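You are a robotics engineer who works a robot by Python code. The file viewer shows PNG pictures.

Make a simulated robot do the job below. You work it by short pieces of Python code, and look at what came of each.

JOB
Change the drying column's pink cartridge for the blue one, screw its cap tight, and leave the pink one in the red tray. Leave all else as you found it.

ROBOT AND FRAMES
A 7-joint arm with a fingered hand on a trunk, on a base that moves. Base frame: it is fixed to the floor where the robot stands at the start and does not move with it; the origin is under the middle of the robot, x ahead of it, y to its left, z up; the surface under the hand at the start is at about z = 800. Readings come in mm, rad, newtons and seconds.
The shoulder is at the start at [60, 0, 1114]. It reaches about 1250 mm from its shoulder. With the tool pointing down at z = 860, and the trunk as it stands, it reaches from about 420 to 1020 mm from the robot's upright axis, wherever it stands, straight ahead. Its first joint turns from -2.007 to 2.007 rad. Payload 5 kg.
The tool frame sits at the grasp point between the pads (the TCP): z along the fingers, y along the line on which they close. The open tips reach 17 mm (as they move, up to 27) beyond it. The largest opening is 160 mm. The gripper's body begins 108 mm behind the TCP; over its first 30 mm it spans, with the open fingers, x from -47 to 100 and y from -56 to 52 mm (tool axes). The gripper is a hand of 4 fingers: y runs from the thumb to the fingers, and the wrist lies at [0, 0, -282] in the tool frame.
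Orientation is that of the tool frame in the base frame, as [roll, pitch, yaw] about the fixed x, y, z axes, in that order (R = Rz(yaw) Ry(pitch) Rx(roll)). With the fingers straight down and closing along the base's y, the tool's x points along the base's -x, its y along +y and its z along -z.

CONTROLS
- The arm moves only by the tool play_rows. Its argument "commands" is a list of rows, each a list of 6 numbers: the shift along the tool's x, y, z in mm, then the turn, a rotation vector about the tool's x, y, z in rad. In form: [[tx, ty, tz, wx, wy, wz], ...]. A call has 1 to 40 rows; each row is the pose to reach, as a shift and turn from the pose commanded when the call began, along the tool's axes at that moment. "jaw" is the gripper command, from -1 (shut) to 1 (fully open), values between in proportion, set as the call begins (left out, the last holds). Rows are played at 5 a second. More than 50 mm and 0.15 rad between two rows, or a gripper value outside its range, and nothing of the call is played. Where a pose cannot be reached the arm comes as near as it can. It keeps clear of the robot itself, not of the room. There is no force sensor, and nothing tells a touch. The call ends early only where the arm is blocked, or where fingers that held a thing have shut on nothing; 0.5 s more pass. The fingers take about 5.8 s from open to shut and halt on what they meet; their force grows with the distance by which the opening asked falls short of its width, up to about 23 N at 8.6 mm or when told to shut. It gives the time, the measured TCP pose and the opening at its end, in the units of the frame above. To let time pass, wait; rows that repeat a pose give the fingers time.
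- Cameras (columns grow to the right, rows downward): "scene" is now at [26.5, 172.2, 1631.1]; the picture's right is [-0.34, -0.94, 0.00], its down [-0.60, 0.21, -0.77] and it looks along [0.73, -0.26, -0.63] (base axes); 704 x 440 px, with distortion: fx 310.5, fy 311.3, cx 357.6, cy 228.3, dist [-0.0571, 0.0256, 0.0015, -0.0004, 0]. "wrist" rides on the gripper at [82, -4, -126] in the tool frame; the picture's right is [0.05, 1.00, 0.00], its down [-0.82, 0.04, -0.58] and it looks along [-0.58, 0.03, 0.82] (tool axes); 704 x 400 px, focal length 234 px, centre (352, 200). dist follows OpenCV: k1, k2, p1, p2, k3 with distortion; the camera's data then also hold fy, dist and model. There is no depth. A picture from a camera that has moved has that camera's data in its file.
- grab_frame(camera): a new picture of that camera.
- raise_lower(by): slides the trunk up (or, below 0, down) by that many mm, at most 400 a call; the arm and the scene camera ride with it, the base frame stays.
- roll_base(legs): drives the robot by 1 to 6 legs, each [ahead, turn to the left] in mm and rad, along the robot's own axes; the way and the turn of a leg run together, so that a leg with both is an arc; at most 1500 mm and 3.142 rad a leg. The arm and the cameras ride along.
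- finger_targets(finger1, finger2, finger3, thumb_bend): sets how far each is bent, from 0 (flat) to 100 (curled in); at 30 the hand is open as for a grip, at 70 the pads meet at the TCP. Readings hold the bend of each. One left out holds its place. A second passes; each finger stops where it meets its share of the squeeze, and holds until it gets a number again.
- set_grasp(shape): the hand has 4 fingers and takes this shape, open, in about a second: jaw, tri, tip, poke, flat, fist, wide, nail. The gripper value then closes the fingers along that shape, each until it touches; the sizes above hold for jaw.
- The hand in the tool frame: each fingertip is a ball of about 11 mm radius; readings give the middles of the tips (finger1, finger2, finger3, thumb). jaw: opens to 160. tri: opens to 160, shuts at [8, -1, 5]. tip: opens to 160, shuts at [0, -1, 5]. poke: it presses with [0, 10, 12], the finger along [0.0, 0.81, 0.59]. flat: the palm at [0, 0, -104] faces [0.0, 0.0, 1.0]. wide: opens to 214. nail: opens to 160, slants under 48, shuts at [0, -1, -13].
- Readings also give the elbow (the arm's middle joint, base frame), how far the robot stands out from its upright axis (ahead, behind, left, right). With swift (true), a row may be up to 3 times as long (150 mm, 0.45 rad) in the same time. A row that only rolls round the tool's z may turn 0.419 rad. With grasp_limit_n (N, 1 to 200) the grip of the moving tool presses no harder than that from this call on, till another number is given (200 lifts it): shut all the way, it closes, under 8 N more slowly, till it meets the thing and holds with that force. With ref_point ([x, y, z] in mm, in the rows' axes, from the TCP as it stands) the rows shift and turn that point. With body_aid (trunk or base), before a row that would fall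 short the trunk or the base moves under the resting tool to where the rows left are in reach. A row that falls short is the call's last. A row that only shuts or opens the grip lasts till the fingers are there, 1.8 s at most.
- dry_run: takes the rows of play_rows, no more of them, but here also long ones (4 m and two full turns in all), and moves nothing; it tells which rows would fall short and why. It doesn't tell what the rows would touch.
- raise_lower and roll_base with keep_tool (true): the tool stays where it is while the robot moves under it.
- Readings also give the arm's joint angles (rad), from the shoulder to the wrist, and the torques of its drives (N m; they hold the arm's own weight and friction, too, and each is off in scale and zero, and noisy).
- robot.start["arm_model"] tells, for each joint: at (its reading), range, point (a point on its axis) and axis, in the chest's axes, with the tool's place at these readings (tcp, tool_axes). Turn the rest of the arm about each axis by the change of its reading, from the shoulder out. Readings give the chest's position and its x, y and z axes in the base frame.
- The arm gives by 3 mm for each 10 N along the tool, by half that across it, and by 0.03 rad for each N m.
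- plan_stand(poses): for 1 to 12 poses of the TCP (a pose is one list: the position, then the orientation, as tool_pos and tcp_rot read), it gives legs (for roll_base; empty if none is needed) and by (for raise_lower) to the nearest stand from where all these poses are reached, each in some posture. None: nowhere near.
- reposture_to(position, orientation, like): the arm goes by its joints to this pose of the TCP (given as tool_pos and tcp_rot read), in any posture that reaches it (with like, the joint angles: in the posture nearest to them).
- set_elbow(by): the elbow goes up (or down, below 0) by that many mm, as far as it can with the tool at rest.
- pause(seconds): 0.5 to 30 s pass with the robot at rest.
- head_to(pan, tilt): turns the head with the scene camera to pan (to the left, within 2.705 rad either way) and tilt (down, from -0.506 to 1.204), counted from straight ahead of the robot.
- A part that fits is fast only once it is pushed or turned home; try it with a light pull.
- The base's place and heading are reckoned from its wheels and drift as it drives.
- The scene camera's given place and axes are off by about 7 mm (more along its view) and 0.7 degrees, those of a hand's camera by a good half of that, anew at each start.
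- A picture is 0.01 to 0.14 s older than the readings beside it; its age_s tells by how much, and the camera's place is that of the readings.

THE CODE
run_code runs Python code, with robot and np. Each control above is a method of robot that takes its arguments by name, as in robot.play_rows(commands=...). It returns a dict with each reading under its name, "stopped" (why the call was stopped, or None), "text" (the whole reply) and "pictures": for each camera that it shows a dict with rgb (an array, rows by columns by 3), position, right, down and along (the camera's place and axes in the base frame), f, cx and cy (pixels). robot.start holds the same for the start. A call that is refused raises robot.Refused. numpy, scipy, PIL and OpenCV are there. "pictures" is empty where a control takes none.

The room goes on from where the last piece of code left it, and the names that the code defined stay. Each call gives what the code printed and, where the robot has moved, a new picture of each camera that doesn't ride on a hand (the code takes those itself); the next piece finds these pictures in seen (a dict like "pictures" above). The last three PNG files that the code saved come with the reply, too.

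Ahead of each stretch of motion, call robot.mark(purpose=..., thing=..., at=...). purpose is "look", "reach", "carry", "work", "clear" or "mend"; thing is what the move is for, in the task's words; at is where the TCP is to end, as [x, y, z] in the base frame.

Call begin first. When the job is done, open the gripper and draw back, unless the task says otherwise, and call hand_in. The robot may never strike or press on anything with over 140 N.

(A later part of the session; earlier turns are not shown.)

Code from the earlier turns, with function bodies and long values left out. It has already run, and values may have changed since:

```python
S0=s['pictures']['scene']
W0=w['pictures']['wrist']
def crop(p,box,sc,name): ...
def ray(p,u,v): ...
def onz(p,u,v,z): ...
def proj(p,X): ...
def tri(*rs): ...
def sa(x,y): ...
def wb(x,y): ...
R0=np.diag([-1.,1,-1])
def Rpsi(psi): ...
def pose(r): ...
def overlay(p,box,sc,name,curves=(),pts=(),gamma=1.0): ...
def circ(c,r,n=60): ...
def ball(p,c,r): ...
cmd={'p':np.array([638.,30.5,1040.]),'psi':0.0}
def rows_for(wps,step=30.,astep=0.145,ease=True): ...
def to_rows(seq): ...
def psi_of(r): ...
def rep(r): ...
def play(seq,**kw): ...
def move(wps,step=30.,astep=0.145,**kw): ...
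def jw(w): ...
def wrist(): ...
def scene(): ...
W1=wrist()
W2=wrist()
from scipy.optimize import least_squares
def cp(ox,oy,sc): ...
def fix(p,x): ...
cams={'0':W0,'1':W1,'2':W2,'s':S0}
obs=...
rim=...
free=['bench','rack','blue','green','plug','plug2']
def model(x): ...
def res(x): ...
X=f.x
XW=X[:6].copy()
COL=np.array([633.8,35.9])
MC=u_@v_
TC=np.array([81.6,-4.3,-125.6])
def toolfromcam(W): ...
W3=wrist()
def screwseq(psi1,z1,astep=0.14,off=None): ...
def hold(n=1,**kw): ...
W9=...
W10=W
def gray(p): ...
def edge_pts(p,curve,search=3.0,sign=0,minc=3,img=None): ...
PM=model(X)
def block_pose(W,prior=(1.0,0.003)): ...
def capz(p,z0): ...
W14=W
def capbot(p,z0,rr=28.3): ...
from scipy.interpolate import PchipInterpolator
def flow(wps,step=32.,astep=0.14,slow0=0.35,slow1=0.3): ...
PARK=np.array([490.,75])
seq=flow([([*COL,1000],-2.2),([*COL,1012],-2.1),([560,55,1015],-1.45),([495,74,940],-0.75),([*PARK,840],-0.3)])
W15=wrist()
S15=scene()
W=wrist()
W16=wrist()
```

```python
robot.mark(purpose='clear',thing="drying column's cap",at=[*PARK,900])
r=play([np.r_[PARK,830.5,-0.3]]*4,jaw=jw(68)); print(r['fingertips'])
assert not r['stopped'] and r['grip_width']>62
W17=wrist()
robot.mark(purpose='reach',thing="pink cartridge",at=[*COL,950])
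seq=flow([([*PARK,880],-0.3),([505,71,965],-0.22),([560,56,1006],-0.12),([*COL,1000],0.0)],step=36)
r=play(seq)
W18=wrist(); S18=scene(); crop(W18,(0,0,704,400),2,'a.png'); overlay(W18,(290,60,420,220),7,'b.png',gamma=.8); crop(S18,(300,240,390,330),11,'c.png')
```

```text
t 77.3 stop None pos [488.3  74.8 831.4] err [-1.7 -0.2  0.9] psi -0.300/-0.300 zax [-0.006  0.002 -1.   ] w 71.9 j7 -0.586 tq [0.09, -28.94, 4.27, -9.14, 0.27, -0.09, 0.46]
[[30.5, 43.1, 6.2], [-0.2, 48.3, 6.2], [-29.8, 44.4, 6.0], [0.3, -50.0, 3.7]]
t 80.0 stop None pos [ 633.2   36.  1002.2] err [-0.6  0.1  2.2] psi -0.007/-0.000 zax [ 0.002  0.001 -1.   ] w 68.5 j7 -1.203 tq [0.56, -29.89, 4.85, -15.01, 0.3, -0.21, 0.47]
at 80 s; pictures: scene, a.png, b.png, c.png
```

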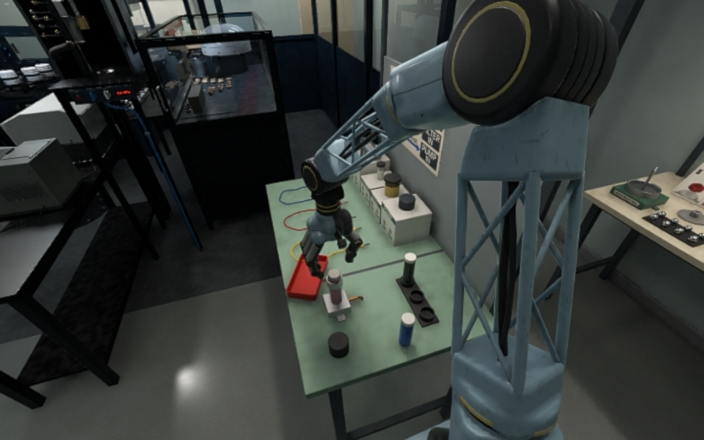

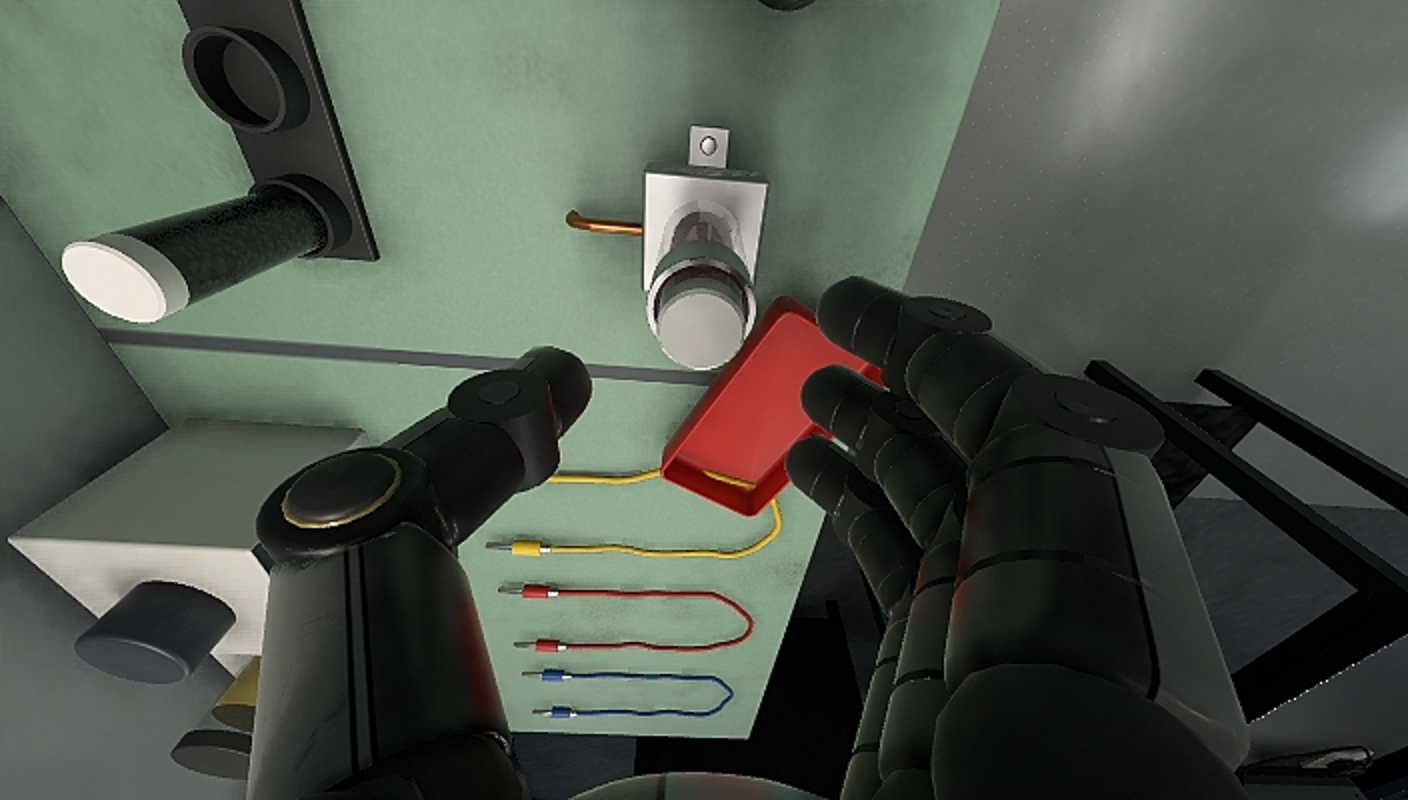

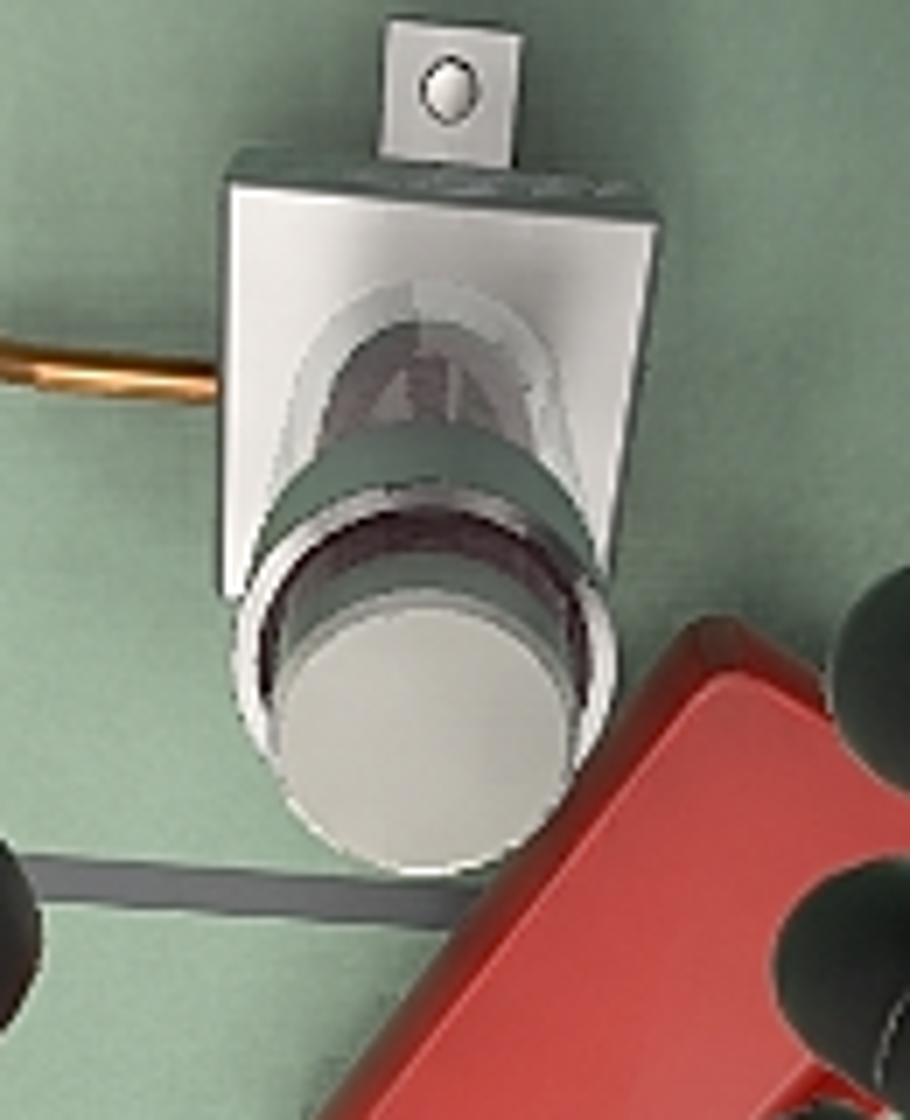

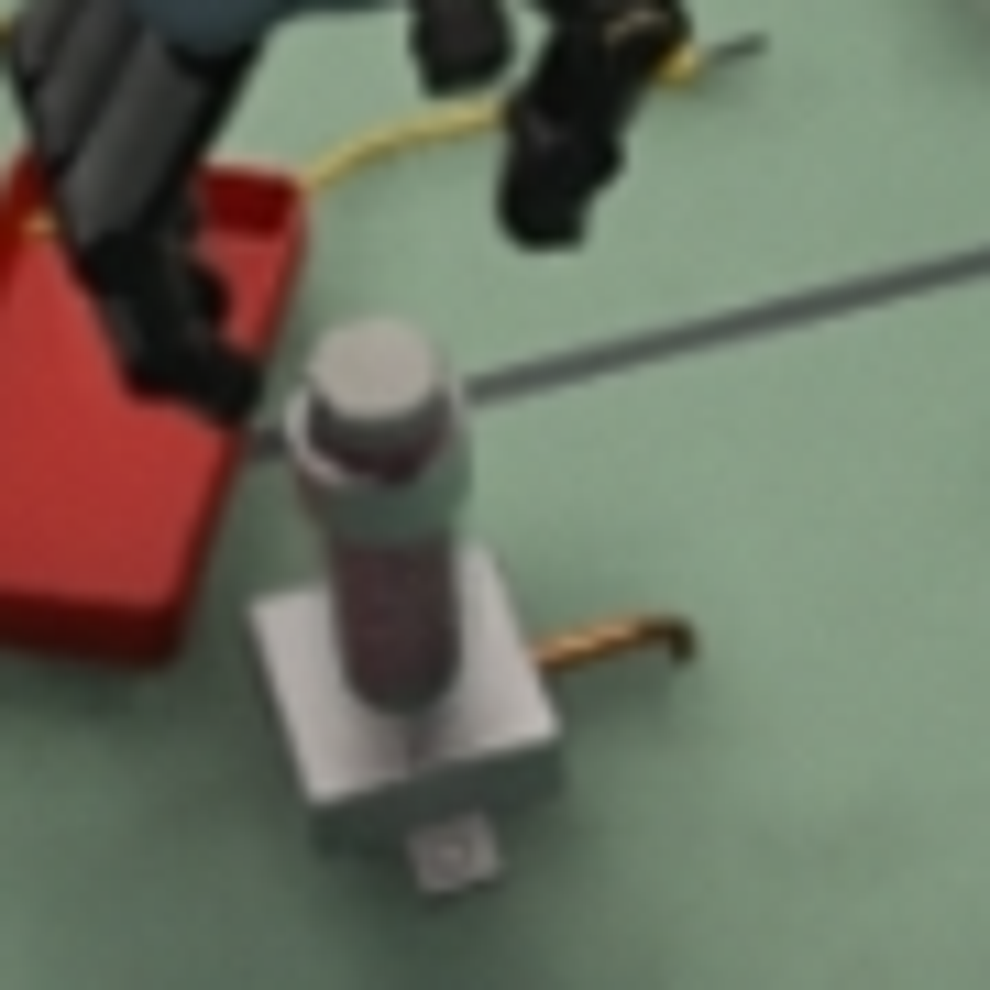

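```python
c15=cp(260,230,6); c18=cp(290,60,7); c3=cp(200,80,4); c9=cp(200,60,4)
cams.update({'15':W15,'18':W18,'3':W3,'9':W9,'10':W10,'14':W14})
def add(c,T,**kw):
    for k,v in kw.items(): obs[k][c]=T(*v)
add('15',c15,A=(690,342),B=(256,400),C=(378,616),D=(753,574),T1=(378,163),T2=(511,142),plug=(52,935))
add('18',c18,A=(658,226),B=(229,183),T1=(389,21),T2=(524,34))
add('18',wb,rack=(379,260),green=(114,281),plug2=(486,546))
add('3',c3,C=(517,39),B=(785,143),D=(440,297),T4=(415,79),T3=(396,160),T1=(808,226),T2=(775,296))
add('9',c9,C=(646,98),D=(411,263),T4=(514,55),T3=(444,108)); add('9',c9,bench=(611,869))
add('10',c9,C=(564,98),B=(786,269),D=(420,329),T4=(446,109),T3=(404,182))
add('14',c9,D=(629,84),A=(415,260),T3=(747,94),T4=(790,163),T2=(425,342))
wk=[k for k in cams if k!='s']; NB=22+3*len(free)
def res2(x):
    C={k:fix(fix(cams[k],x[:6]),x[NB+6*i:NB+6*i+6]) for i,k in enumerate(wk)}; C['s']=fix(S0,x[6:12]); Pn=model(x); out=[]
    for k,o in obs.items():
        for c,uv in o.items(): out+=list((proj(C[c],Pn[k])[0]-uv)/(0.6 if k in free else 0.3))
    for c,l in rim.items():
        for uv in l: out.append((np.linalg.norm(onz(C[c],*uv,x[20])[:2]-x[12:14])-x[21])/0.4)
    out+=list(x[:3]/3)+list(x[3:6]/0.006)+list(x[6:9]/6)+list(x[9:12]/0.012)
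    out+=list((x[NB:].reshape(-1,6)/np.array([.6,.6,.6,.002,.002,.002])).ravel())
    return np.array(out)
f=least_squares(res2,np.r_[X,np.zeros(6*len(wk))],x_scale='jac',loss='soft_l1'); X2=f.x; sd=np.sqrt(np.diag(np.linalg.inv(f.jac.T@f.jac)))
print(np.sqrt(np.mean(f.fun**2)));print(X2[:12],sd[:12]);print(X2[12:22],sd[12:22]);print({k:v.round(1) for k,v in model(X2).items()}); print(X2[NB:].reshape(-1,6))
XW=X2[:6].copy();XS=X2[6:12].copy();COL=X2[12:14].copy();PM=model(X2)
p18=block_pose(W18)[0]
def fitc(p,pts,z0,r0,fixc=None,fixr=None,fixz=None):
    def un(x): return (x[:2] if fixc is None else fixc),(x[2] if fixz is None else fixz),(x[3] if fixr is None else fixr)
    def rs(x):
        c,z,r=un(x); return [np.linalg.norm(onz(p,*uv,z)[:2]-c)-r for uv in pts]
    c0_=np.mean([onz(p,*uv,z0)[:2] for uv in pts],0)
    f=least_squares(rs,np.r_[c0_,z0,r0],loss='soft_l1',f_scale=.4); c,z,r=un(f.x); return np.r_[c,z,r].round(2),round(float(np.std(f.fun)),2)
top=[c18(*q) for q in [(425,606),(278,745),(572,745),(425,875),(320,645),(530,647),(322,838),(530,836)]]
outer=[c18(*q) for q in [(430,484),(234,665),(618,675),(290,543),(570,545),(255,745),(598,750)]]
inner=[c18(*q) for q in [(430,507),(259,665),(594,672),(310,555),(550,557)]]
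print(fitc(p18,top,955,17,fixc=COL),fitc(p18,outer,935,24,fixc=COL),fitc(p18,inner,935,20,fixc=COL))
```

```text
0.6557863569917712
[ 1.383 -1.963 -3.498  0.008  0.004 -0.004 -0.132  1.021  8.312 -0.001 -0.006  0.017] [0.669 2.655 3.681 0.002 0.003 0.004 5.048 5.084 6.241 0.005 0.005 0.007]
[633.114  36.036  35.581  -0.033 832.927  58.848  11.383 807.84  965.966  27.105] [0.353 0.322 0.174 0.005 4.68  0.287 0.1   4.704 4.572 0.197]
{'A': array([598.7,  72.8, 832.9]), 'B': array([596.4,   1.7, 832.9]), 'C': array([667.5,  -0.7, 832.9]), 'D': array([669.9,  70.4, 832.9]), 'T1': array([573.9,  26.6, 807.8]), 'T2': array([574.7,  49.4, 807.8]), 'T3': array([692.3,  45.5, 807.8]), 'T4': array([691.6,  22.7, 807.8]), 'bench': array([400. , 191.8, 802. ]), 'rack': array([ 665.1, -185.9,  806.5]), 'blue': array([ 439.4, -107.5,  926.4]), 'green': array([ 633.9, -214.6,  934.4]), 'plug': array([ 864.5, -167.5,  810.6]), 'plug2': array([ 968.1, -174.7,  810. ])}
[[ 0.334 -0.68   0.085 -0.001  0.    -0.001]
 [-0.799  0.668 -0.496 -0.001 -0.002  0.001]
 [-0.124  0.345 -0.087 -0.001 -0.    -0.   ]
 [ 0.251 -0.07   0.491  0.002  0.002 -0.   ]
 [-0.034  0.298  0.224 -0.001  0.001 -0.002]
 [-0.221 -0.197 -0.334  0.001 -0.001 -0.001]
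 [-0.045 -0.213  0.207  0.001 -0.001  0.001]
 [ 0.424 -0.234 -0.223  0.001  0.001 -0.   ]
 [ 0.069  0.047  0.009  0.     0.001  0.001]]
(array([633.11,  36.04, 960.21,  17.11]), 0.11) (array([633.11,  36.04, 940.74,  24.05]), 0.34) (array([633.11,  36.04, 939.52,  21.03]), 0.3)
at 80 s; pictures: none, as the robot has not moved
```

```python
print(toolfromcam(W18)[0],toolfromcam(W17)[0],toolfromcam(W15)[0])
robot.mark(purpose='reach',thing="pink cartridge",at=[*COL,957])
r=play(flow([([COL[0]+.5,COL[1],956],0)],step=16),jaw=jw(54)); print(r['fingertips'])
W19=wrist(); print(toolfromcam(W19)[0]); p19=block_pose(W19)[0]
P,R=pose(r); tips=[P+R@np.array(t) for t in r['fingertips']]
overlay(p19,(250,100,460,280),5.5,'a.png',[ball(p19,t,11) for t in tips]+[circ([*COL,960.2],17.1),circ([*COL,940.3],24)],gamma=.6)
S19=scene(); overlay(fix(S19,XS),(300,240,390,330),11,'b.png',[ball(S19,t,11) for t in tips]+[circ([*COL,960.2],17.1),circ([*COL,940.3],24)],gamma=.7)
```

```text
[ 633.34    35.191 1001.013] [488.639  73.988 829.918] [489.385  75.289 841.046]
t 81.3 stop None pos [631.6  36.  956.9] err [-2.  -0.   0.9] psi -0.007/0.000 zax [ 0.004  0.001 -1.   ] w 54.8 j7 -1.155 tq [0.16, -33.21, 6.59, -14.38, 0.46, -0.14, 0.28]
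[[30.3, 38.4, 6.2], [-0.3, 37.0, 7.1], [-29.6, 39.4, 6.7], [0.2, -39.6, 3.7]]
[631.841  34.693 955.655]
at 81 s; pictures: scene, a.png, b.png
```

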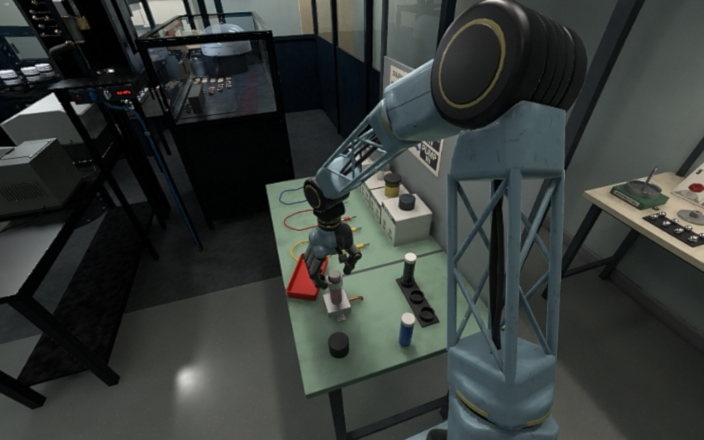

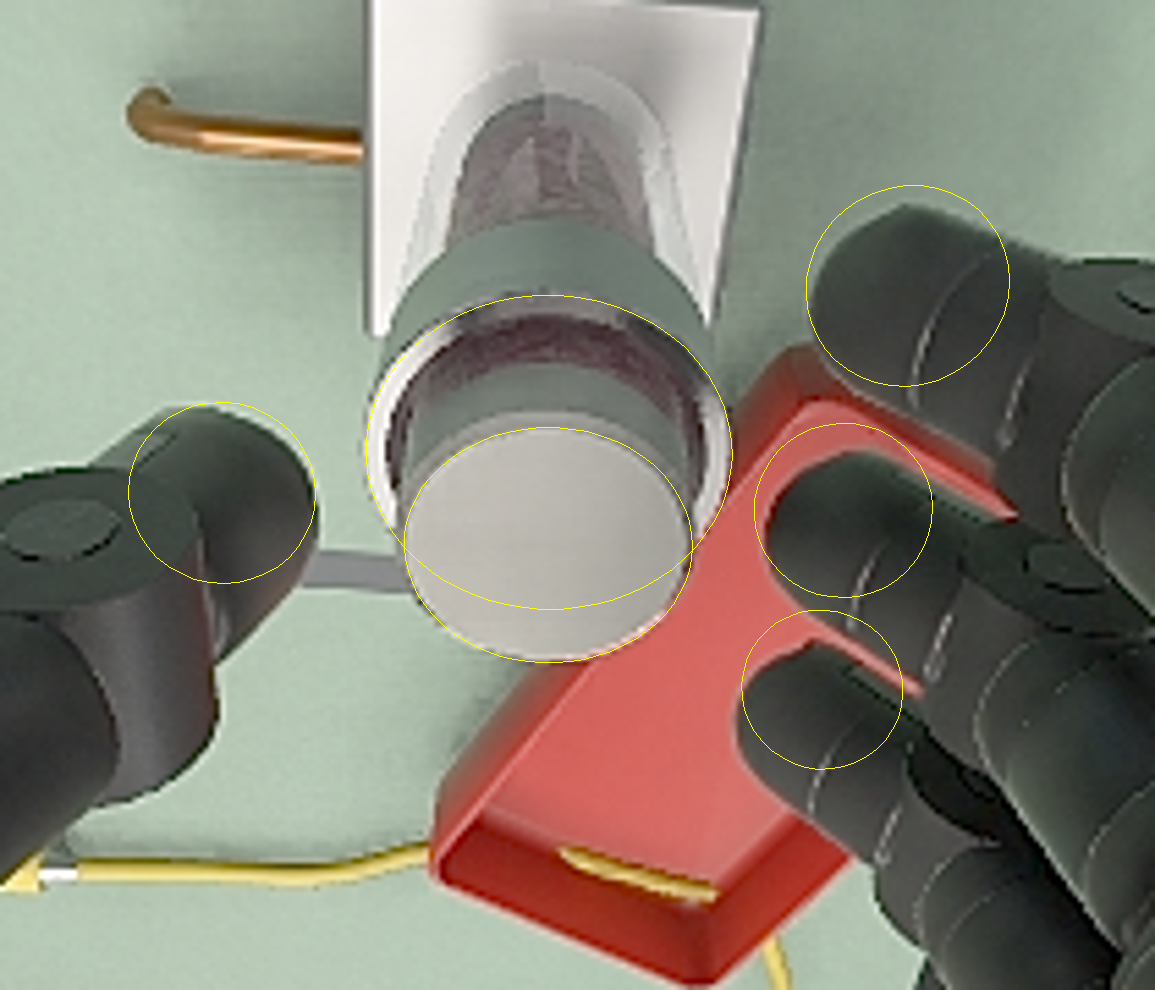

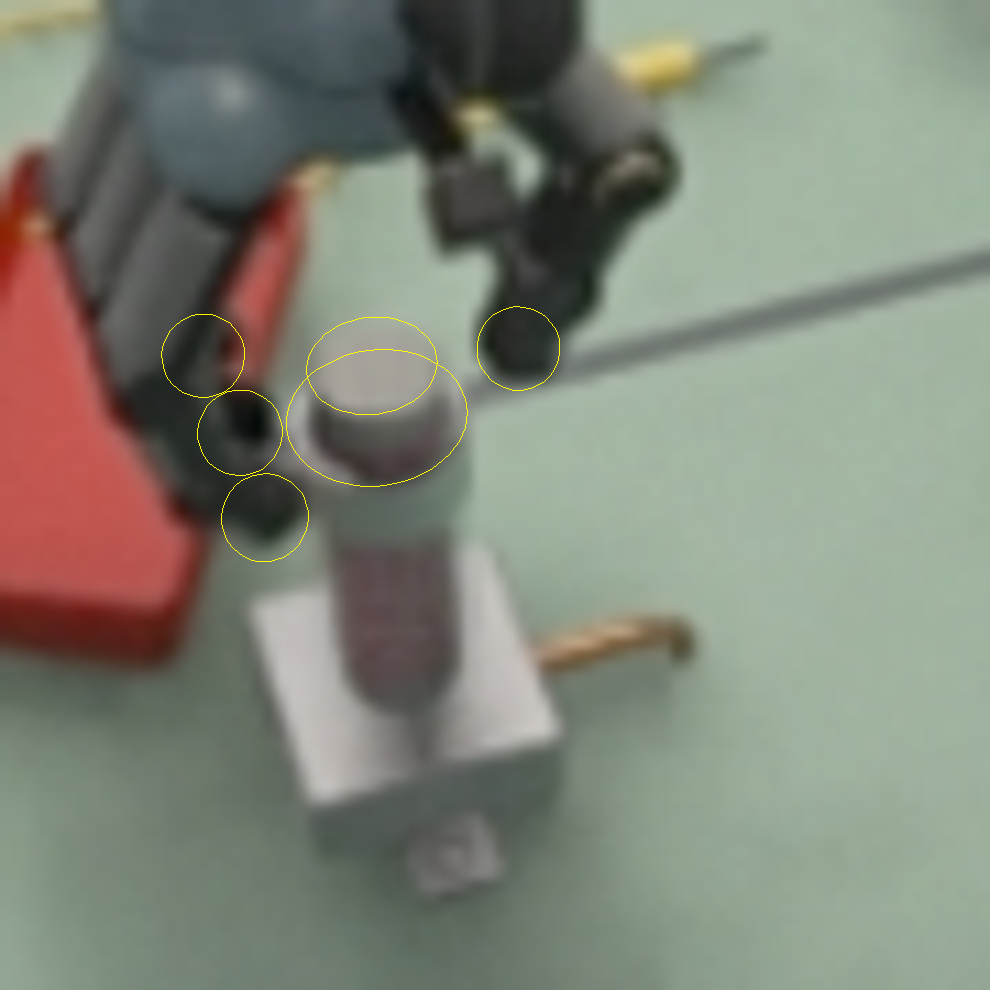

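```python
r=play([np.r_[cmd['p']+[1.3,0.4,0.3],0.]]*6,jaw=-1,grasp_limit_n=16); print(r['fingertips'],r['bend'])
W20=wrist(); print(toolfromcam(W20)[0]); p20=block_pose(W20)[0]
overlay(p20,(250,100,460,280),5.5,'a.png',[circ([*COL,960.2],17.1),circ([*COL,940.3],24)],gamma=.6)
# tray
for n,W,l in [('W0',W0,[(882,346),(752,485),(670,437),(790,283)]),('W2',W2,[(480,350),(237,70),(596,295)]),('W1',W1,[(706,103),(1027,114)])]:
    print(n,[onz(fix(W,XW),*wb(*b),836).round(0)[:2] for b in l])
print(tri(ray(fix(W0,XW),*wb(670,437)),ray(fix(W1,XW),*wb(1024,112))),tri(ray(fix(W0,XW),*wb(882,346)),ray(fix(W2,XW),*wb(480,350))),tri(ray(fix(W0,XW),*wb(790,285)),ray(fix(W15,XW),*c15(895,600))))
```

```text
t 83.0 stop None pos [633.4  36.7 956. ] err [-1.5  0.3 -0.3] psi -0.007/0.000 zax [ 0.004  0.001 -1.   ] w 32.5 j7 -1.154 tq [0.13, -31.64, 5.22, -15.56, 0.11, -0.19, 0.45]
[[30.0, 20.3, 6.2], [0.6, 28.0, 6.6], [-29.8, 21.1, 5.4], [-0.5, -31.1, 3.3]] [65.0, 61.0, 65.0, 60.0]
[633.632  36.11  956.297]
W0 [array([722., 179.]), array([881.,  93.]), array([825.,  11.]), array([674.,  97.])]
W2 [array([722., 177.]), array([877.,  93.]), array([676.,  94.])]
W1 [array([674.,  95.]), array([833.,   8.])]
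(array([833.2,   9.2, 828.4]), [2.5, 2.5]) (array([722.8, 179.9, 832.4]), [0.6, 0.6]) (array([673.9,  95.6, 839.7]), [0.9, 0.9])
at 83 s; pictures: scene, a.png
```

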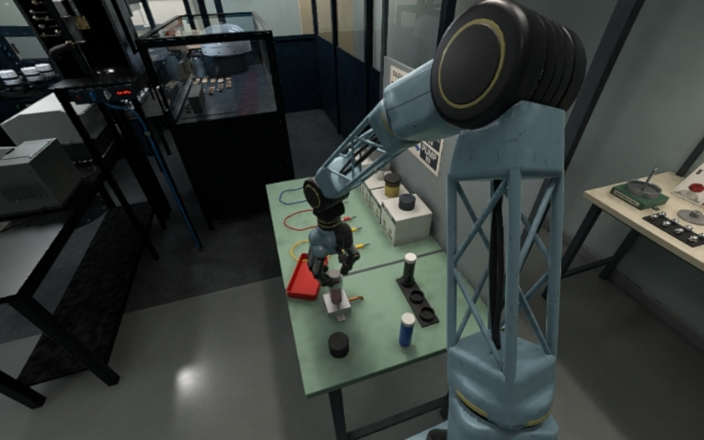

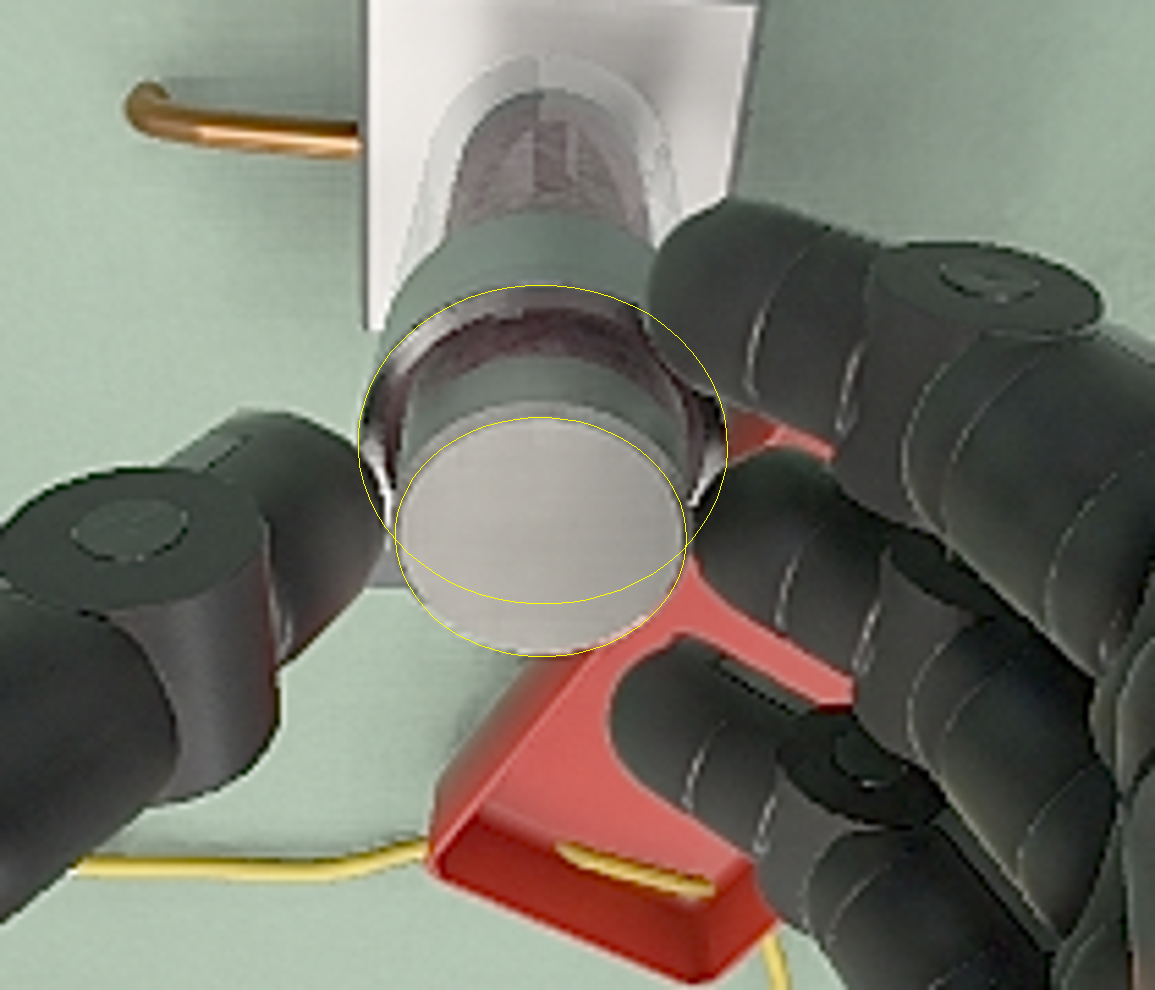

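```python
W21=wrist(); overlay(W21,(250,100,460,280),5,'a.png',gamma=.6)
TRAY=np.array([770.,98])
robot.mark(purpose='carry',thing="pink cartridge",at=[*TRAY,928])
b=cmd['p'].copy()
r=play([np.r_[b+[-.3,0,dz],0.] for dz in (0.5,2,6,13,22)]); print(r['fingertips'],r['bend'])
W22=wrist(); overlay(W22,(250,100,460,280),5,'b.png',gamma=.6)
```

```text
t 86.2 stop None pos [635.1  35.5 978.5] err [ 0.5 -0.9  0.2] psi -0.007/0.000 zax [ 0.004  0.003 -1.   ] w 15.7 j7 -1.182 tq [-0.58, -31.07, 6.24, -16.62, 0.21, -0.19, 0.3]
[[29.9, -1.9, 2.8], [0.0, 28.9, 6.9], [-29.8, -1.8, 2.9], [0.1, -25.4, 2.5]] [75.0, 61.0, 74.0, 63.0]
at 86 s; pictures: scene, a.png, b.png
```

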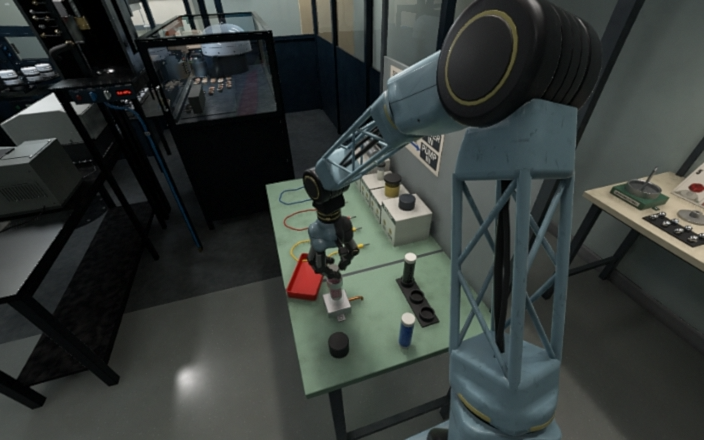

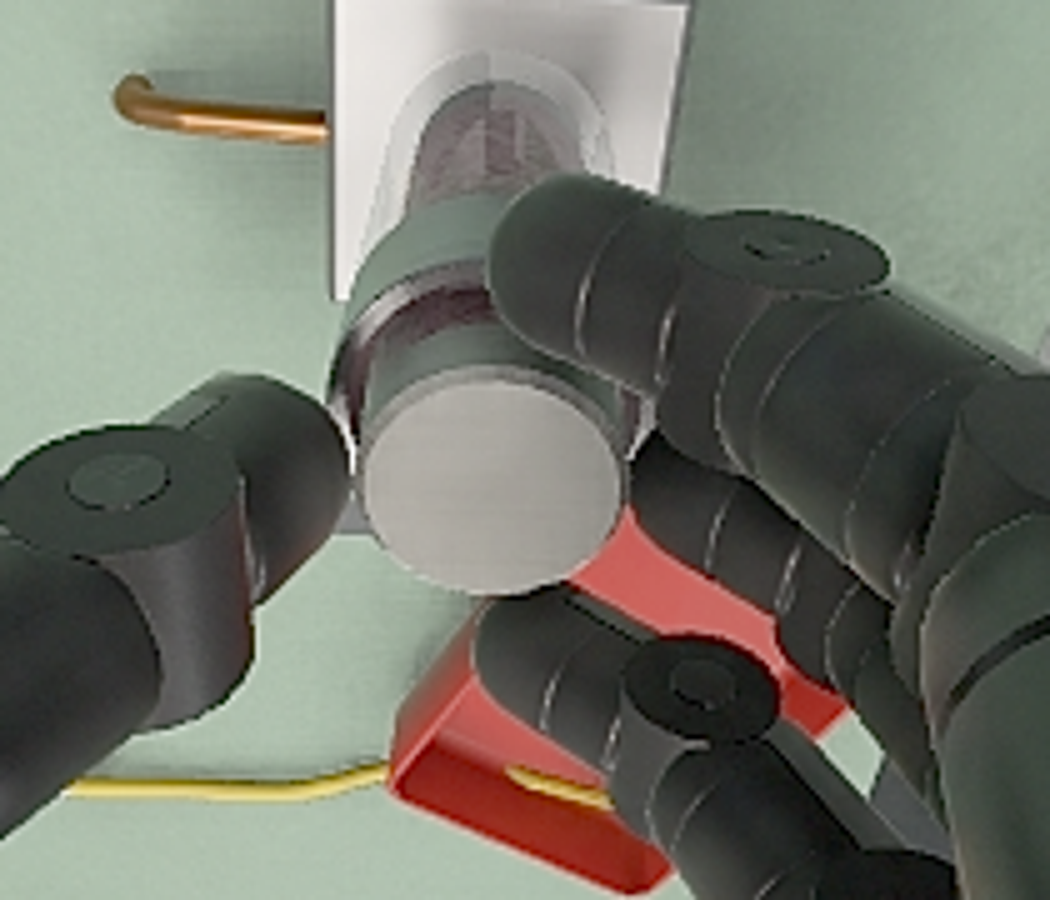

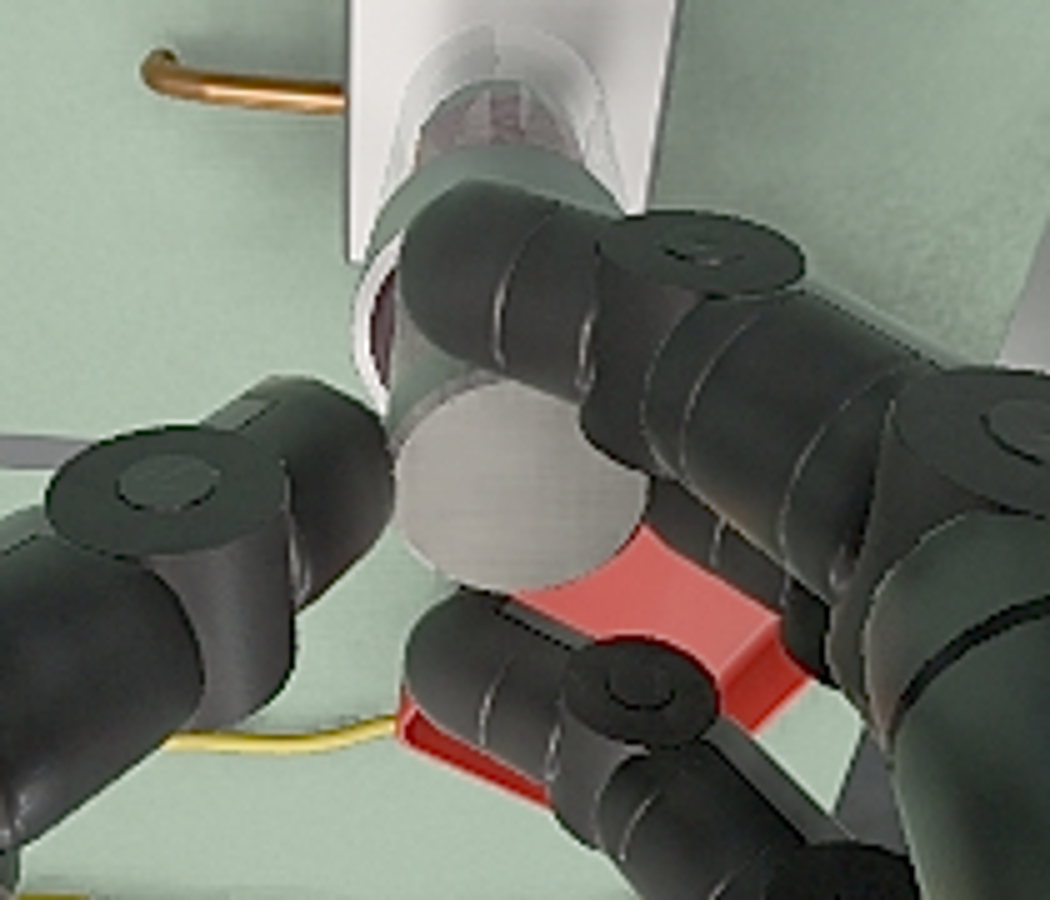

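```python
def toolcam(W):
    """camera in a frame at the TCP, z up, x = -tool x (as base at psi 0)"""
    q=dict(W); M=R0@MC; q['position']=R0@TC; q['right'],q['down'],q['along']=M.T; return fix(q,XW)
def fit_disc(p,c0,r,search=4,sign=0,minc=15,fixz=None,it=3,sel=None):
    c=np.array(c0,float)
    for k in range(it):
        cv=circ(c,r,120); e,i,n=edge_pts(p,cv,search if k==0 else 1.5,sign,minc)
        if sel is not None: e=e[sel(cv[i]-c)]
        o,s=fitc(p,e,c[2],r,fixr=r,fixz=fixz); c=o[:3]
    return c,s,len(e)
for n,W,c0_ in (('a',W21,[0,0,4]),('b',W22,[0,3,3])):
    p=toolcam(W); c,s,k=fit_disc(p,c0_,17.2,2.5); print(c,s,k)
    overlay(p,(300,140,400,240),10,n+'.png',[circ(c,17.2)],gamma=.7)
S22=scene(); crop(S22,(300,240,390,330),11,'c.png')
```

```text
[ 3.27 -0.58 -1.76] 0.21 110
[ 3.86  3.19 -2.96] 0.32 80
at 86 s; pictures: a.png, b.png, c.png
```

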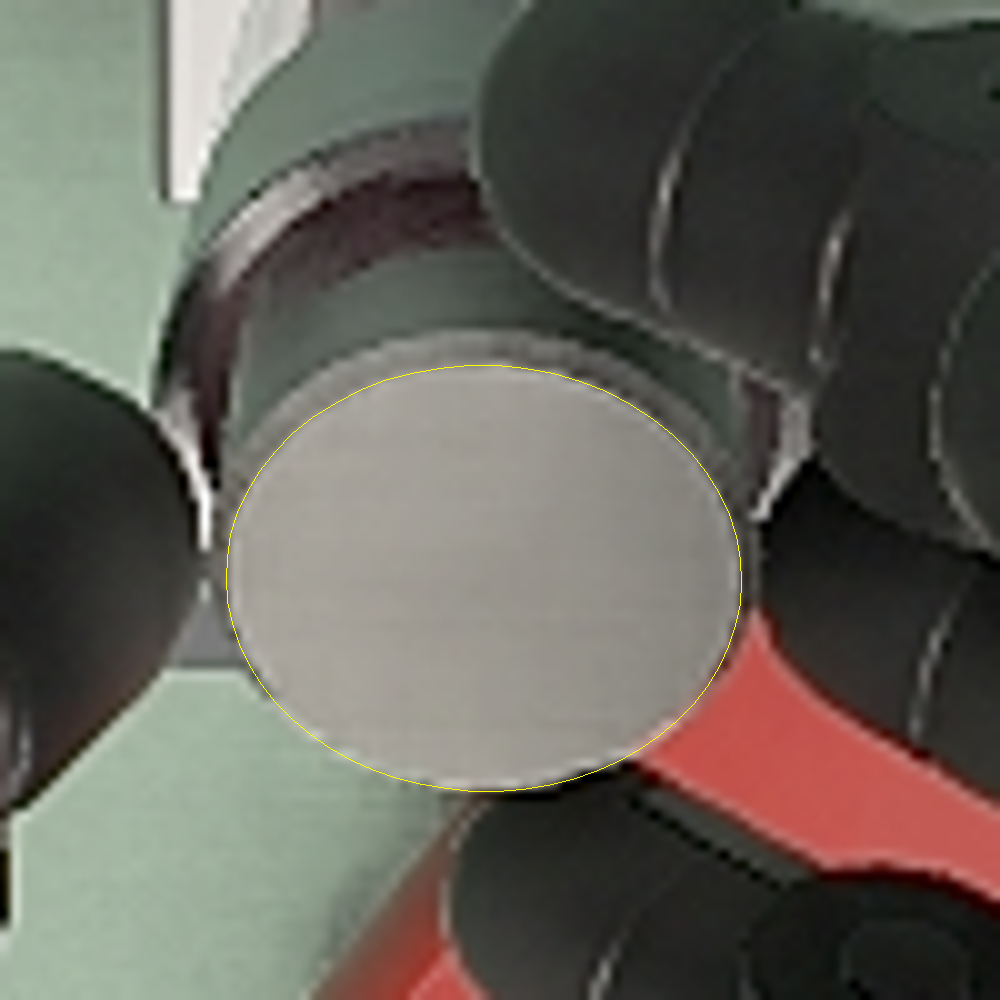

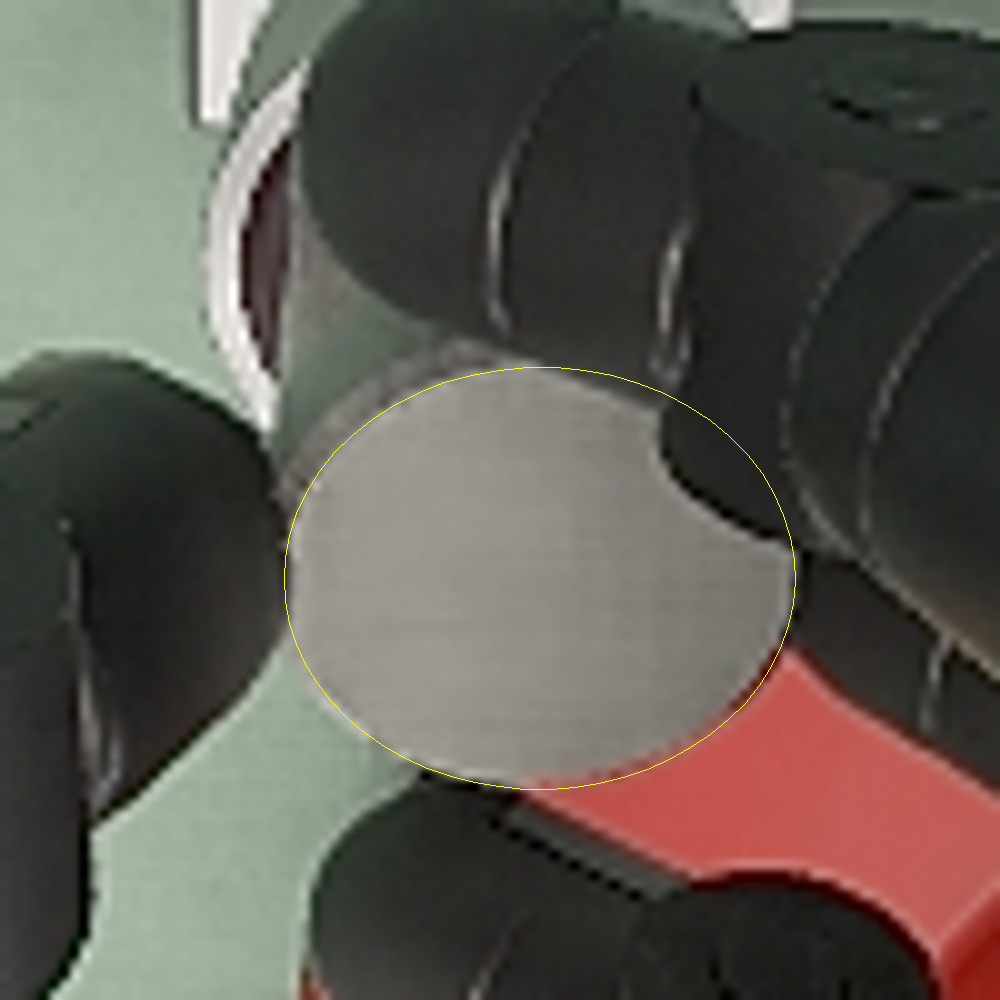

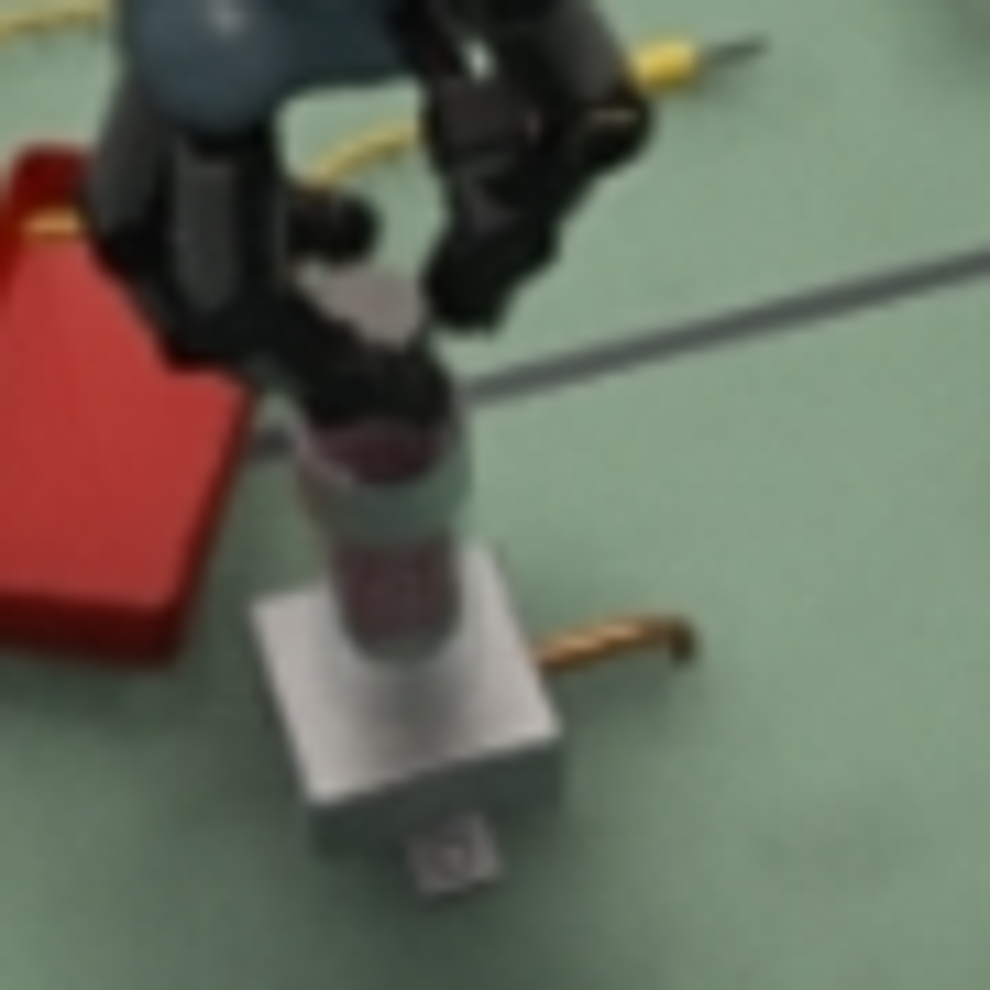

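```python
r=play(flow([([cmd['p'][0]-.8,cmd['p'][1]-1.5,1000],0),([cmd['p'][0]-.8,cmd['p'][1]-1.5,1045],0)],step=18,slow1=.5)); print(r['fingertips'],r['bend'])
W23=wrist(); p=toolcam(W23); c,s,k=fit_disc(p,[3.8,3.2,-3],17.2,2.5); print(c,s,k)
overlay(W23,(250,70,460,280),5,'a.png',gamma=.6)
S23=scene(); crop(S23,(295,220,385,325),10,'c.png')
```

```text
t 87.7 stop None pos [ 633.1   35.1 1046.2] err [-0.7  0.2  1.2] psi -0.006/0.000 zax [ 0.005  0.005 -1.   ] w 15.4 j7 -1.253 tq [0.19, -27.28, 4.8, -17.91, 0.0, 0.05, 0.29]
[[29.8, -3.0, 3.1], [0.0, 28.9, 6.9], [-29.3, -2.5, 3.1], [0.1, -25.4, 2.5]] [75.0, 61.0, 75.0, 63.0]
[ 3.75  3.06 -2.94] 0.38 91
at 88 s; pictures: scene, a.png, c.png
```

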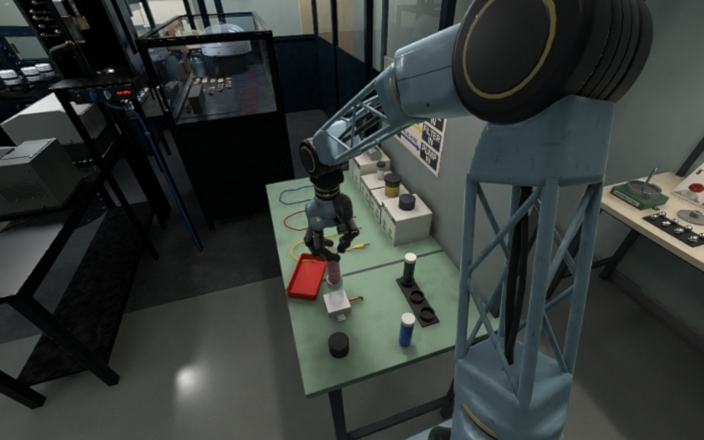

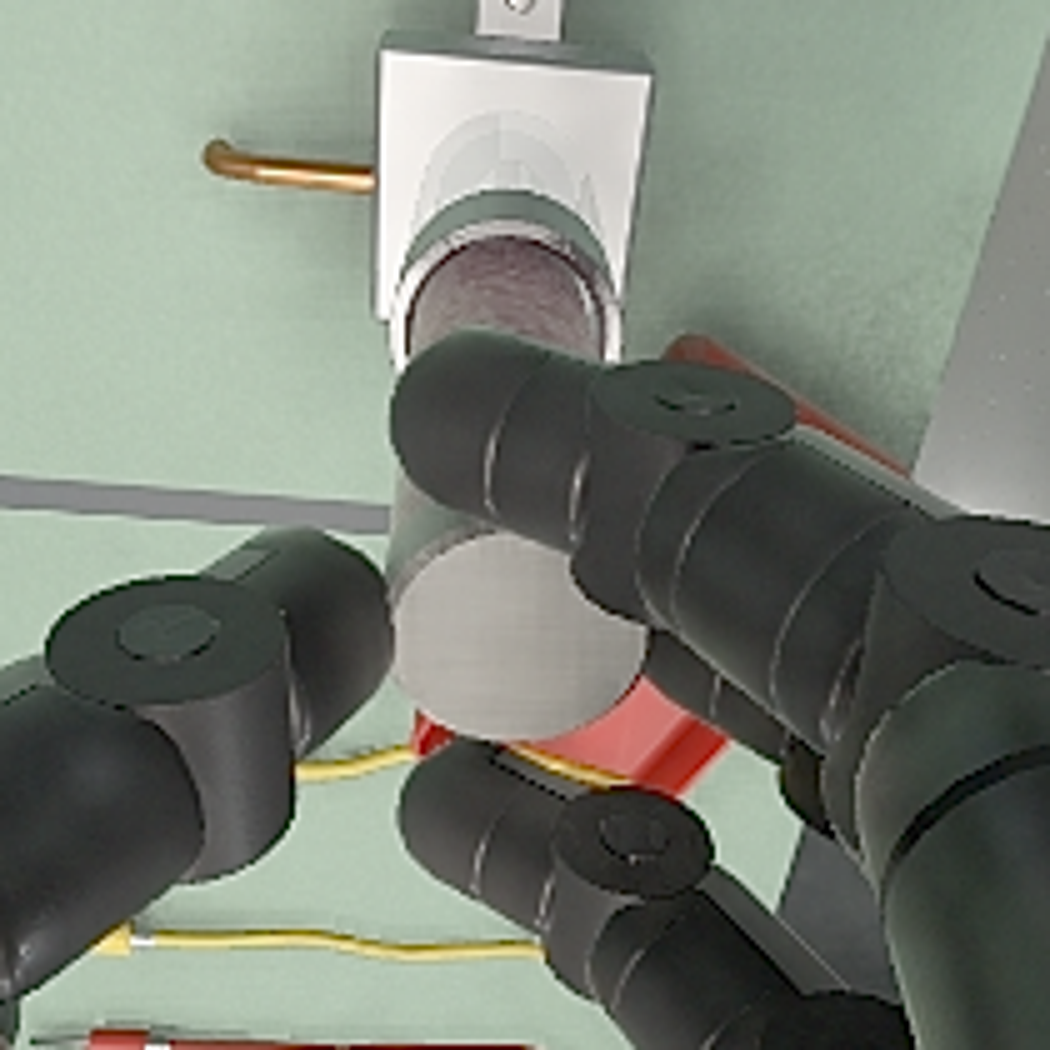

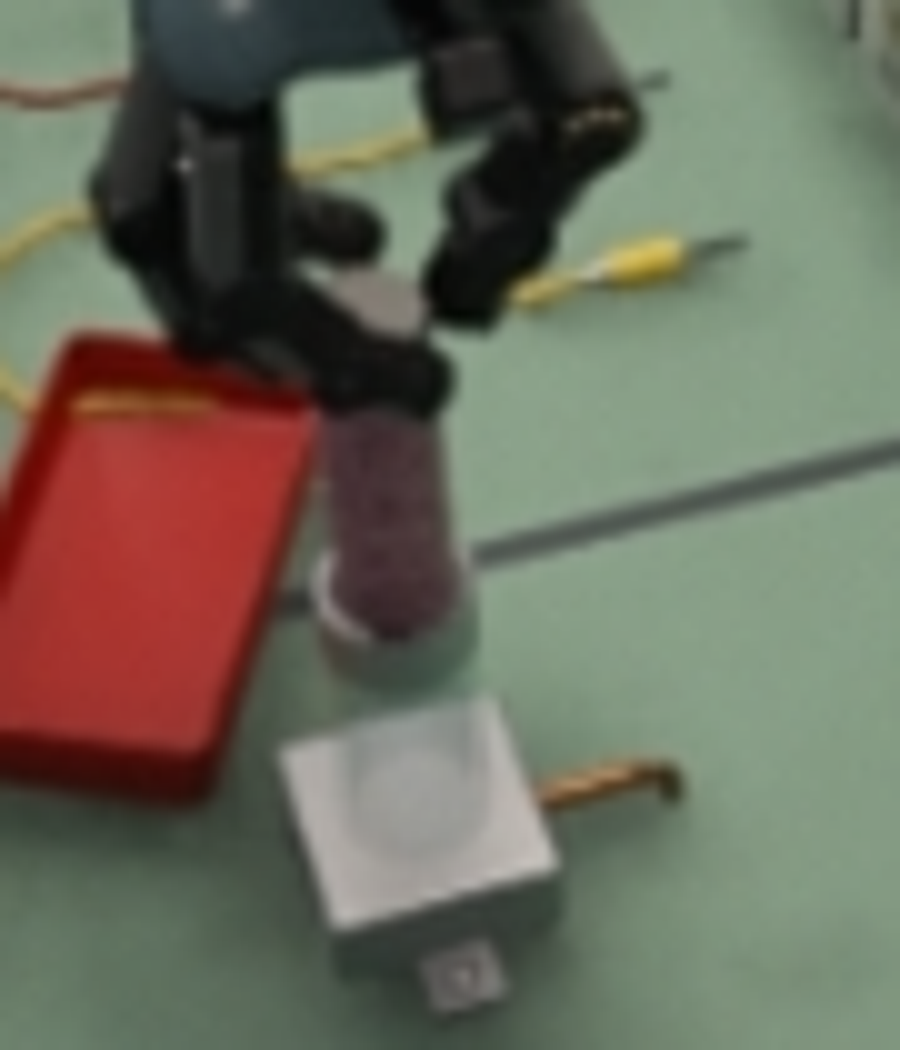

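```python
b=cmd['p'].copy(); TRAY=np.array([770.,95])
seq=flow([([b[0],b[1],1078],0),([b[0]+6,b[1]+2,1090],0),([700,64,1088],0),([762,91,1030],0),([*TRAY,975],0),([*TRAY,939],0)],step=26,slow0=.35,slow1=.25)
print(np.array(seq).round(0)[:,:3].tolist())
r=play(seq); print(r['fingertips'])
W24=wrist(); p=toolcam(W24); print(fit_disc(p,[3.8,3.2,-3],17.2,2.5))
overlay(p,(230,40,480,280),4.5,'a.png',[circ([0,2.8,-124],17.5)],gamma=.6)
S24=scene(); crop(S24,(270,205,370,325),9,'c.png')
```

```text
[[634.0, 35.0, 1057.0], [634.0, 35.0, 1075.0], [647.0, 40.0, 1090.0], [670.0, 50.0, 1089.0], [693.0, 61.0, 1088.0], [716.0, 71.0, 1083.0], [735.0, 79.0, 1069.0], [751.0, 86.0, 1051.0], [762.0, 91.0, 1029.0], [768.0, 94.0, 1004.0], [770.0, 95.0, 980.0], [770.0, 95.0, 962.0], [770.0, 95.0, 948.0], [770.0, 95.0, 939.0]]
t 90.9 stop None pos [770.4  94.7 936.4] err [ 0.4 -0.3 -2.6] psi -0.005/0.000 zax [ 0.     0.002 -1.   ] w 15.3 j7 -1.087 tq [1.11, -42.78, 9.36, -16.76, 0.12, -0.15, 0.36]
[[29.8, -3.0, 3.1], [0.0, 28.9, 6.9], [-29.3, -2.5, 3.1], [0.1, -25.4, 2.5]]
(array([ 3.74,  2.7 , -2.55]), 0.44, 91)
at 91 s; pictures: scene, a.png, c.png
```

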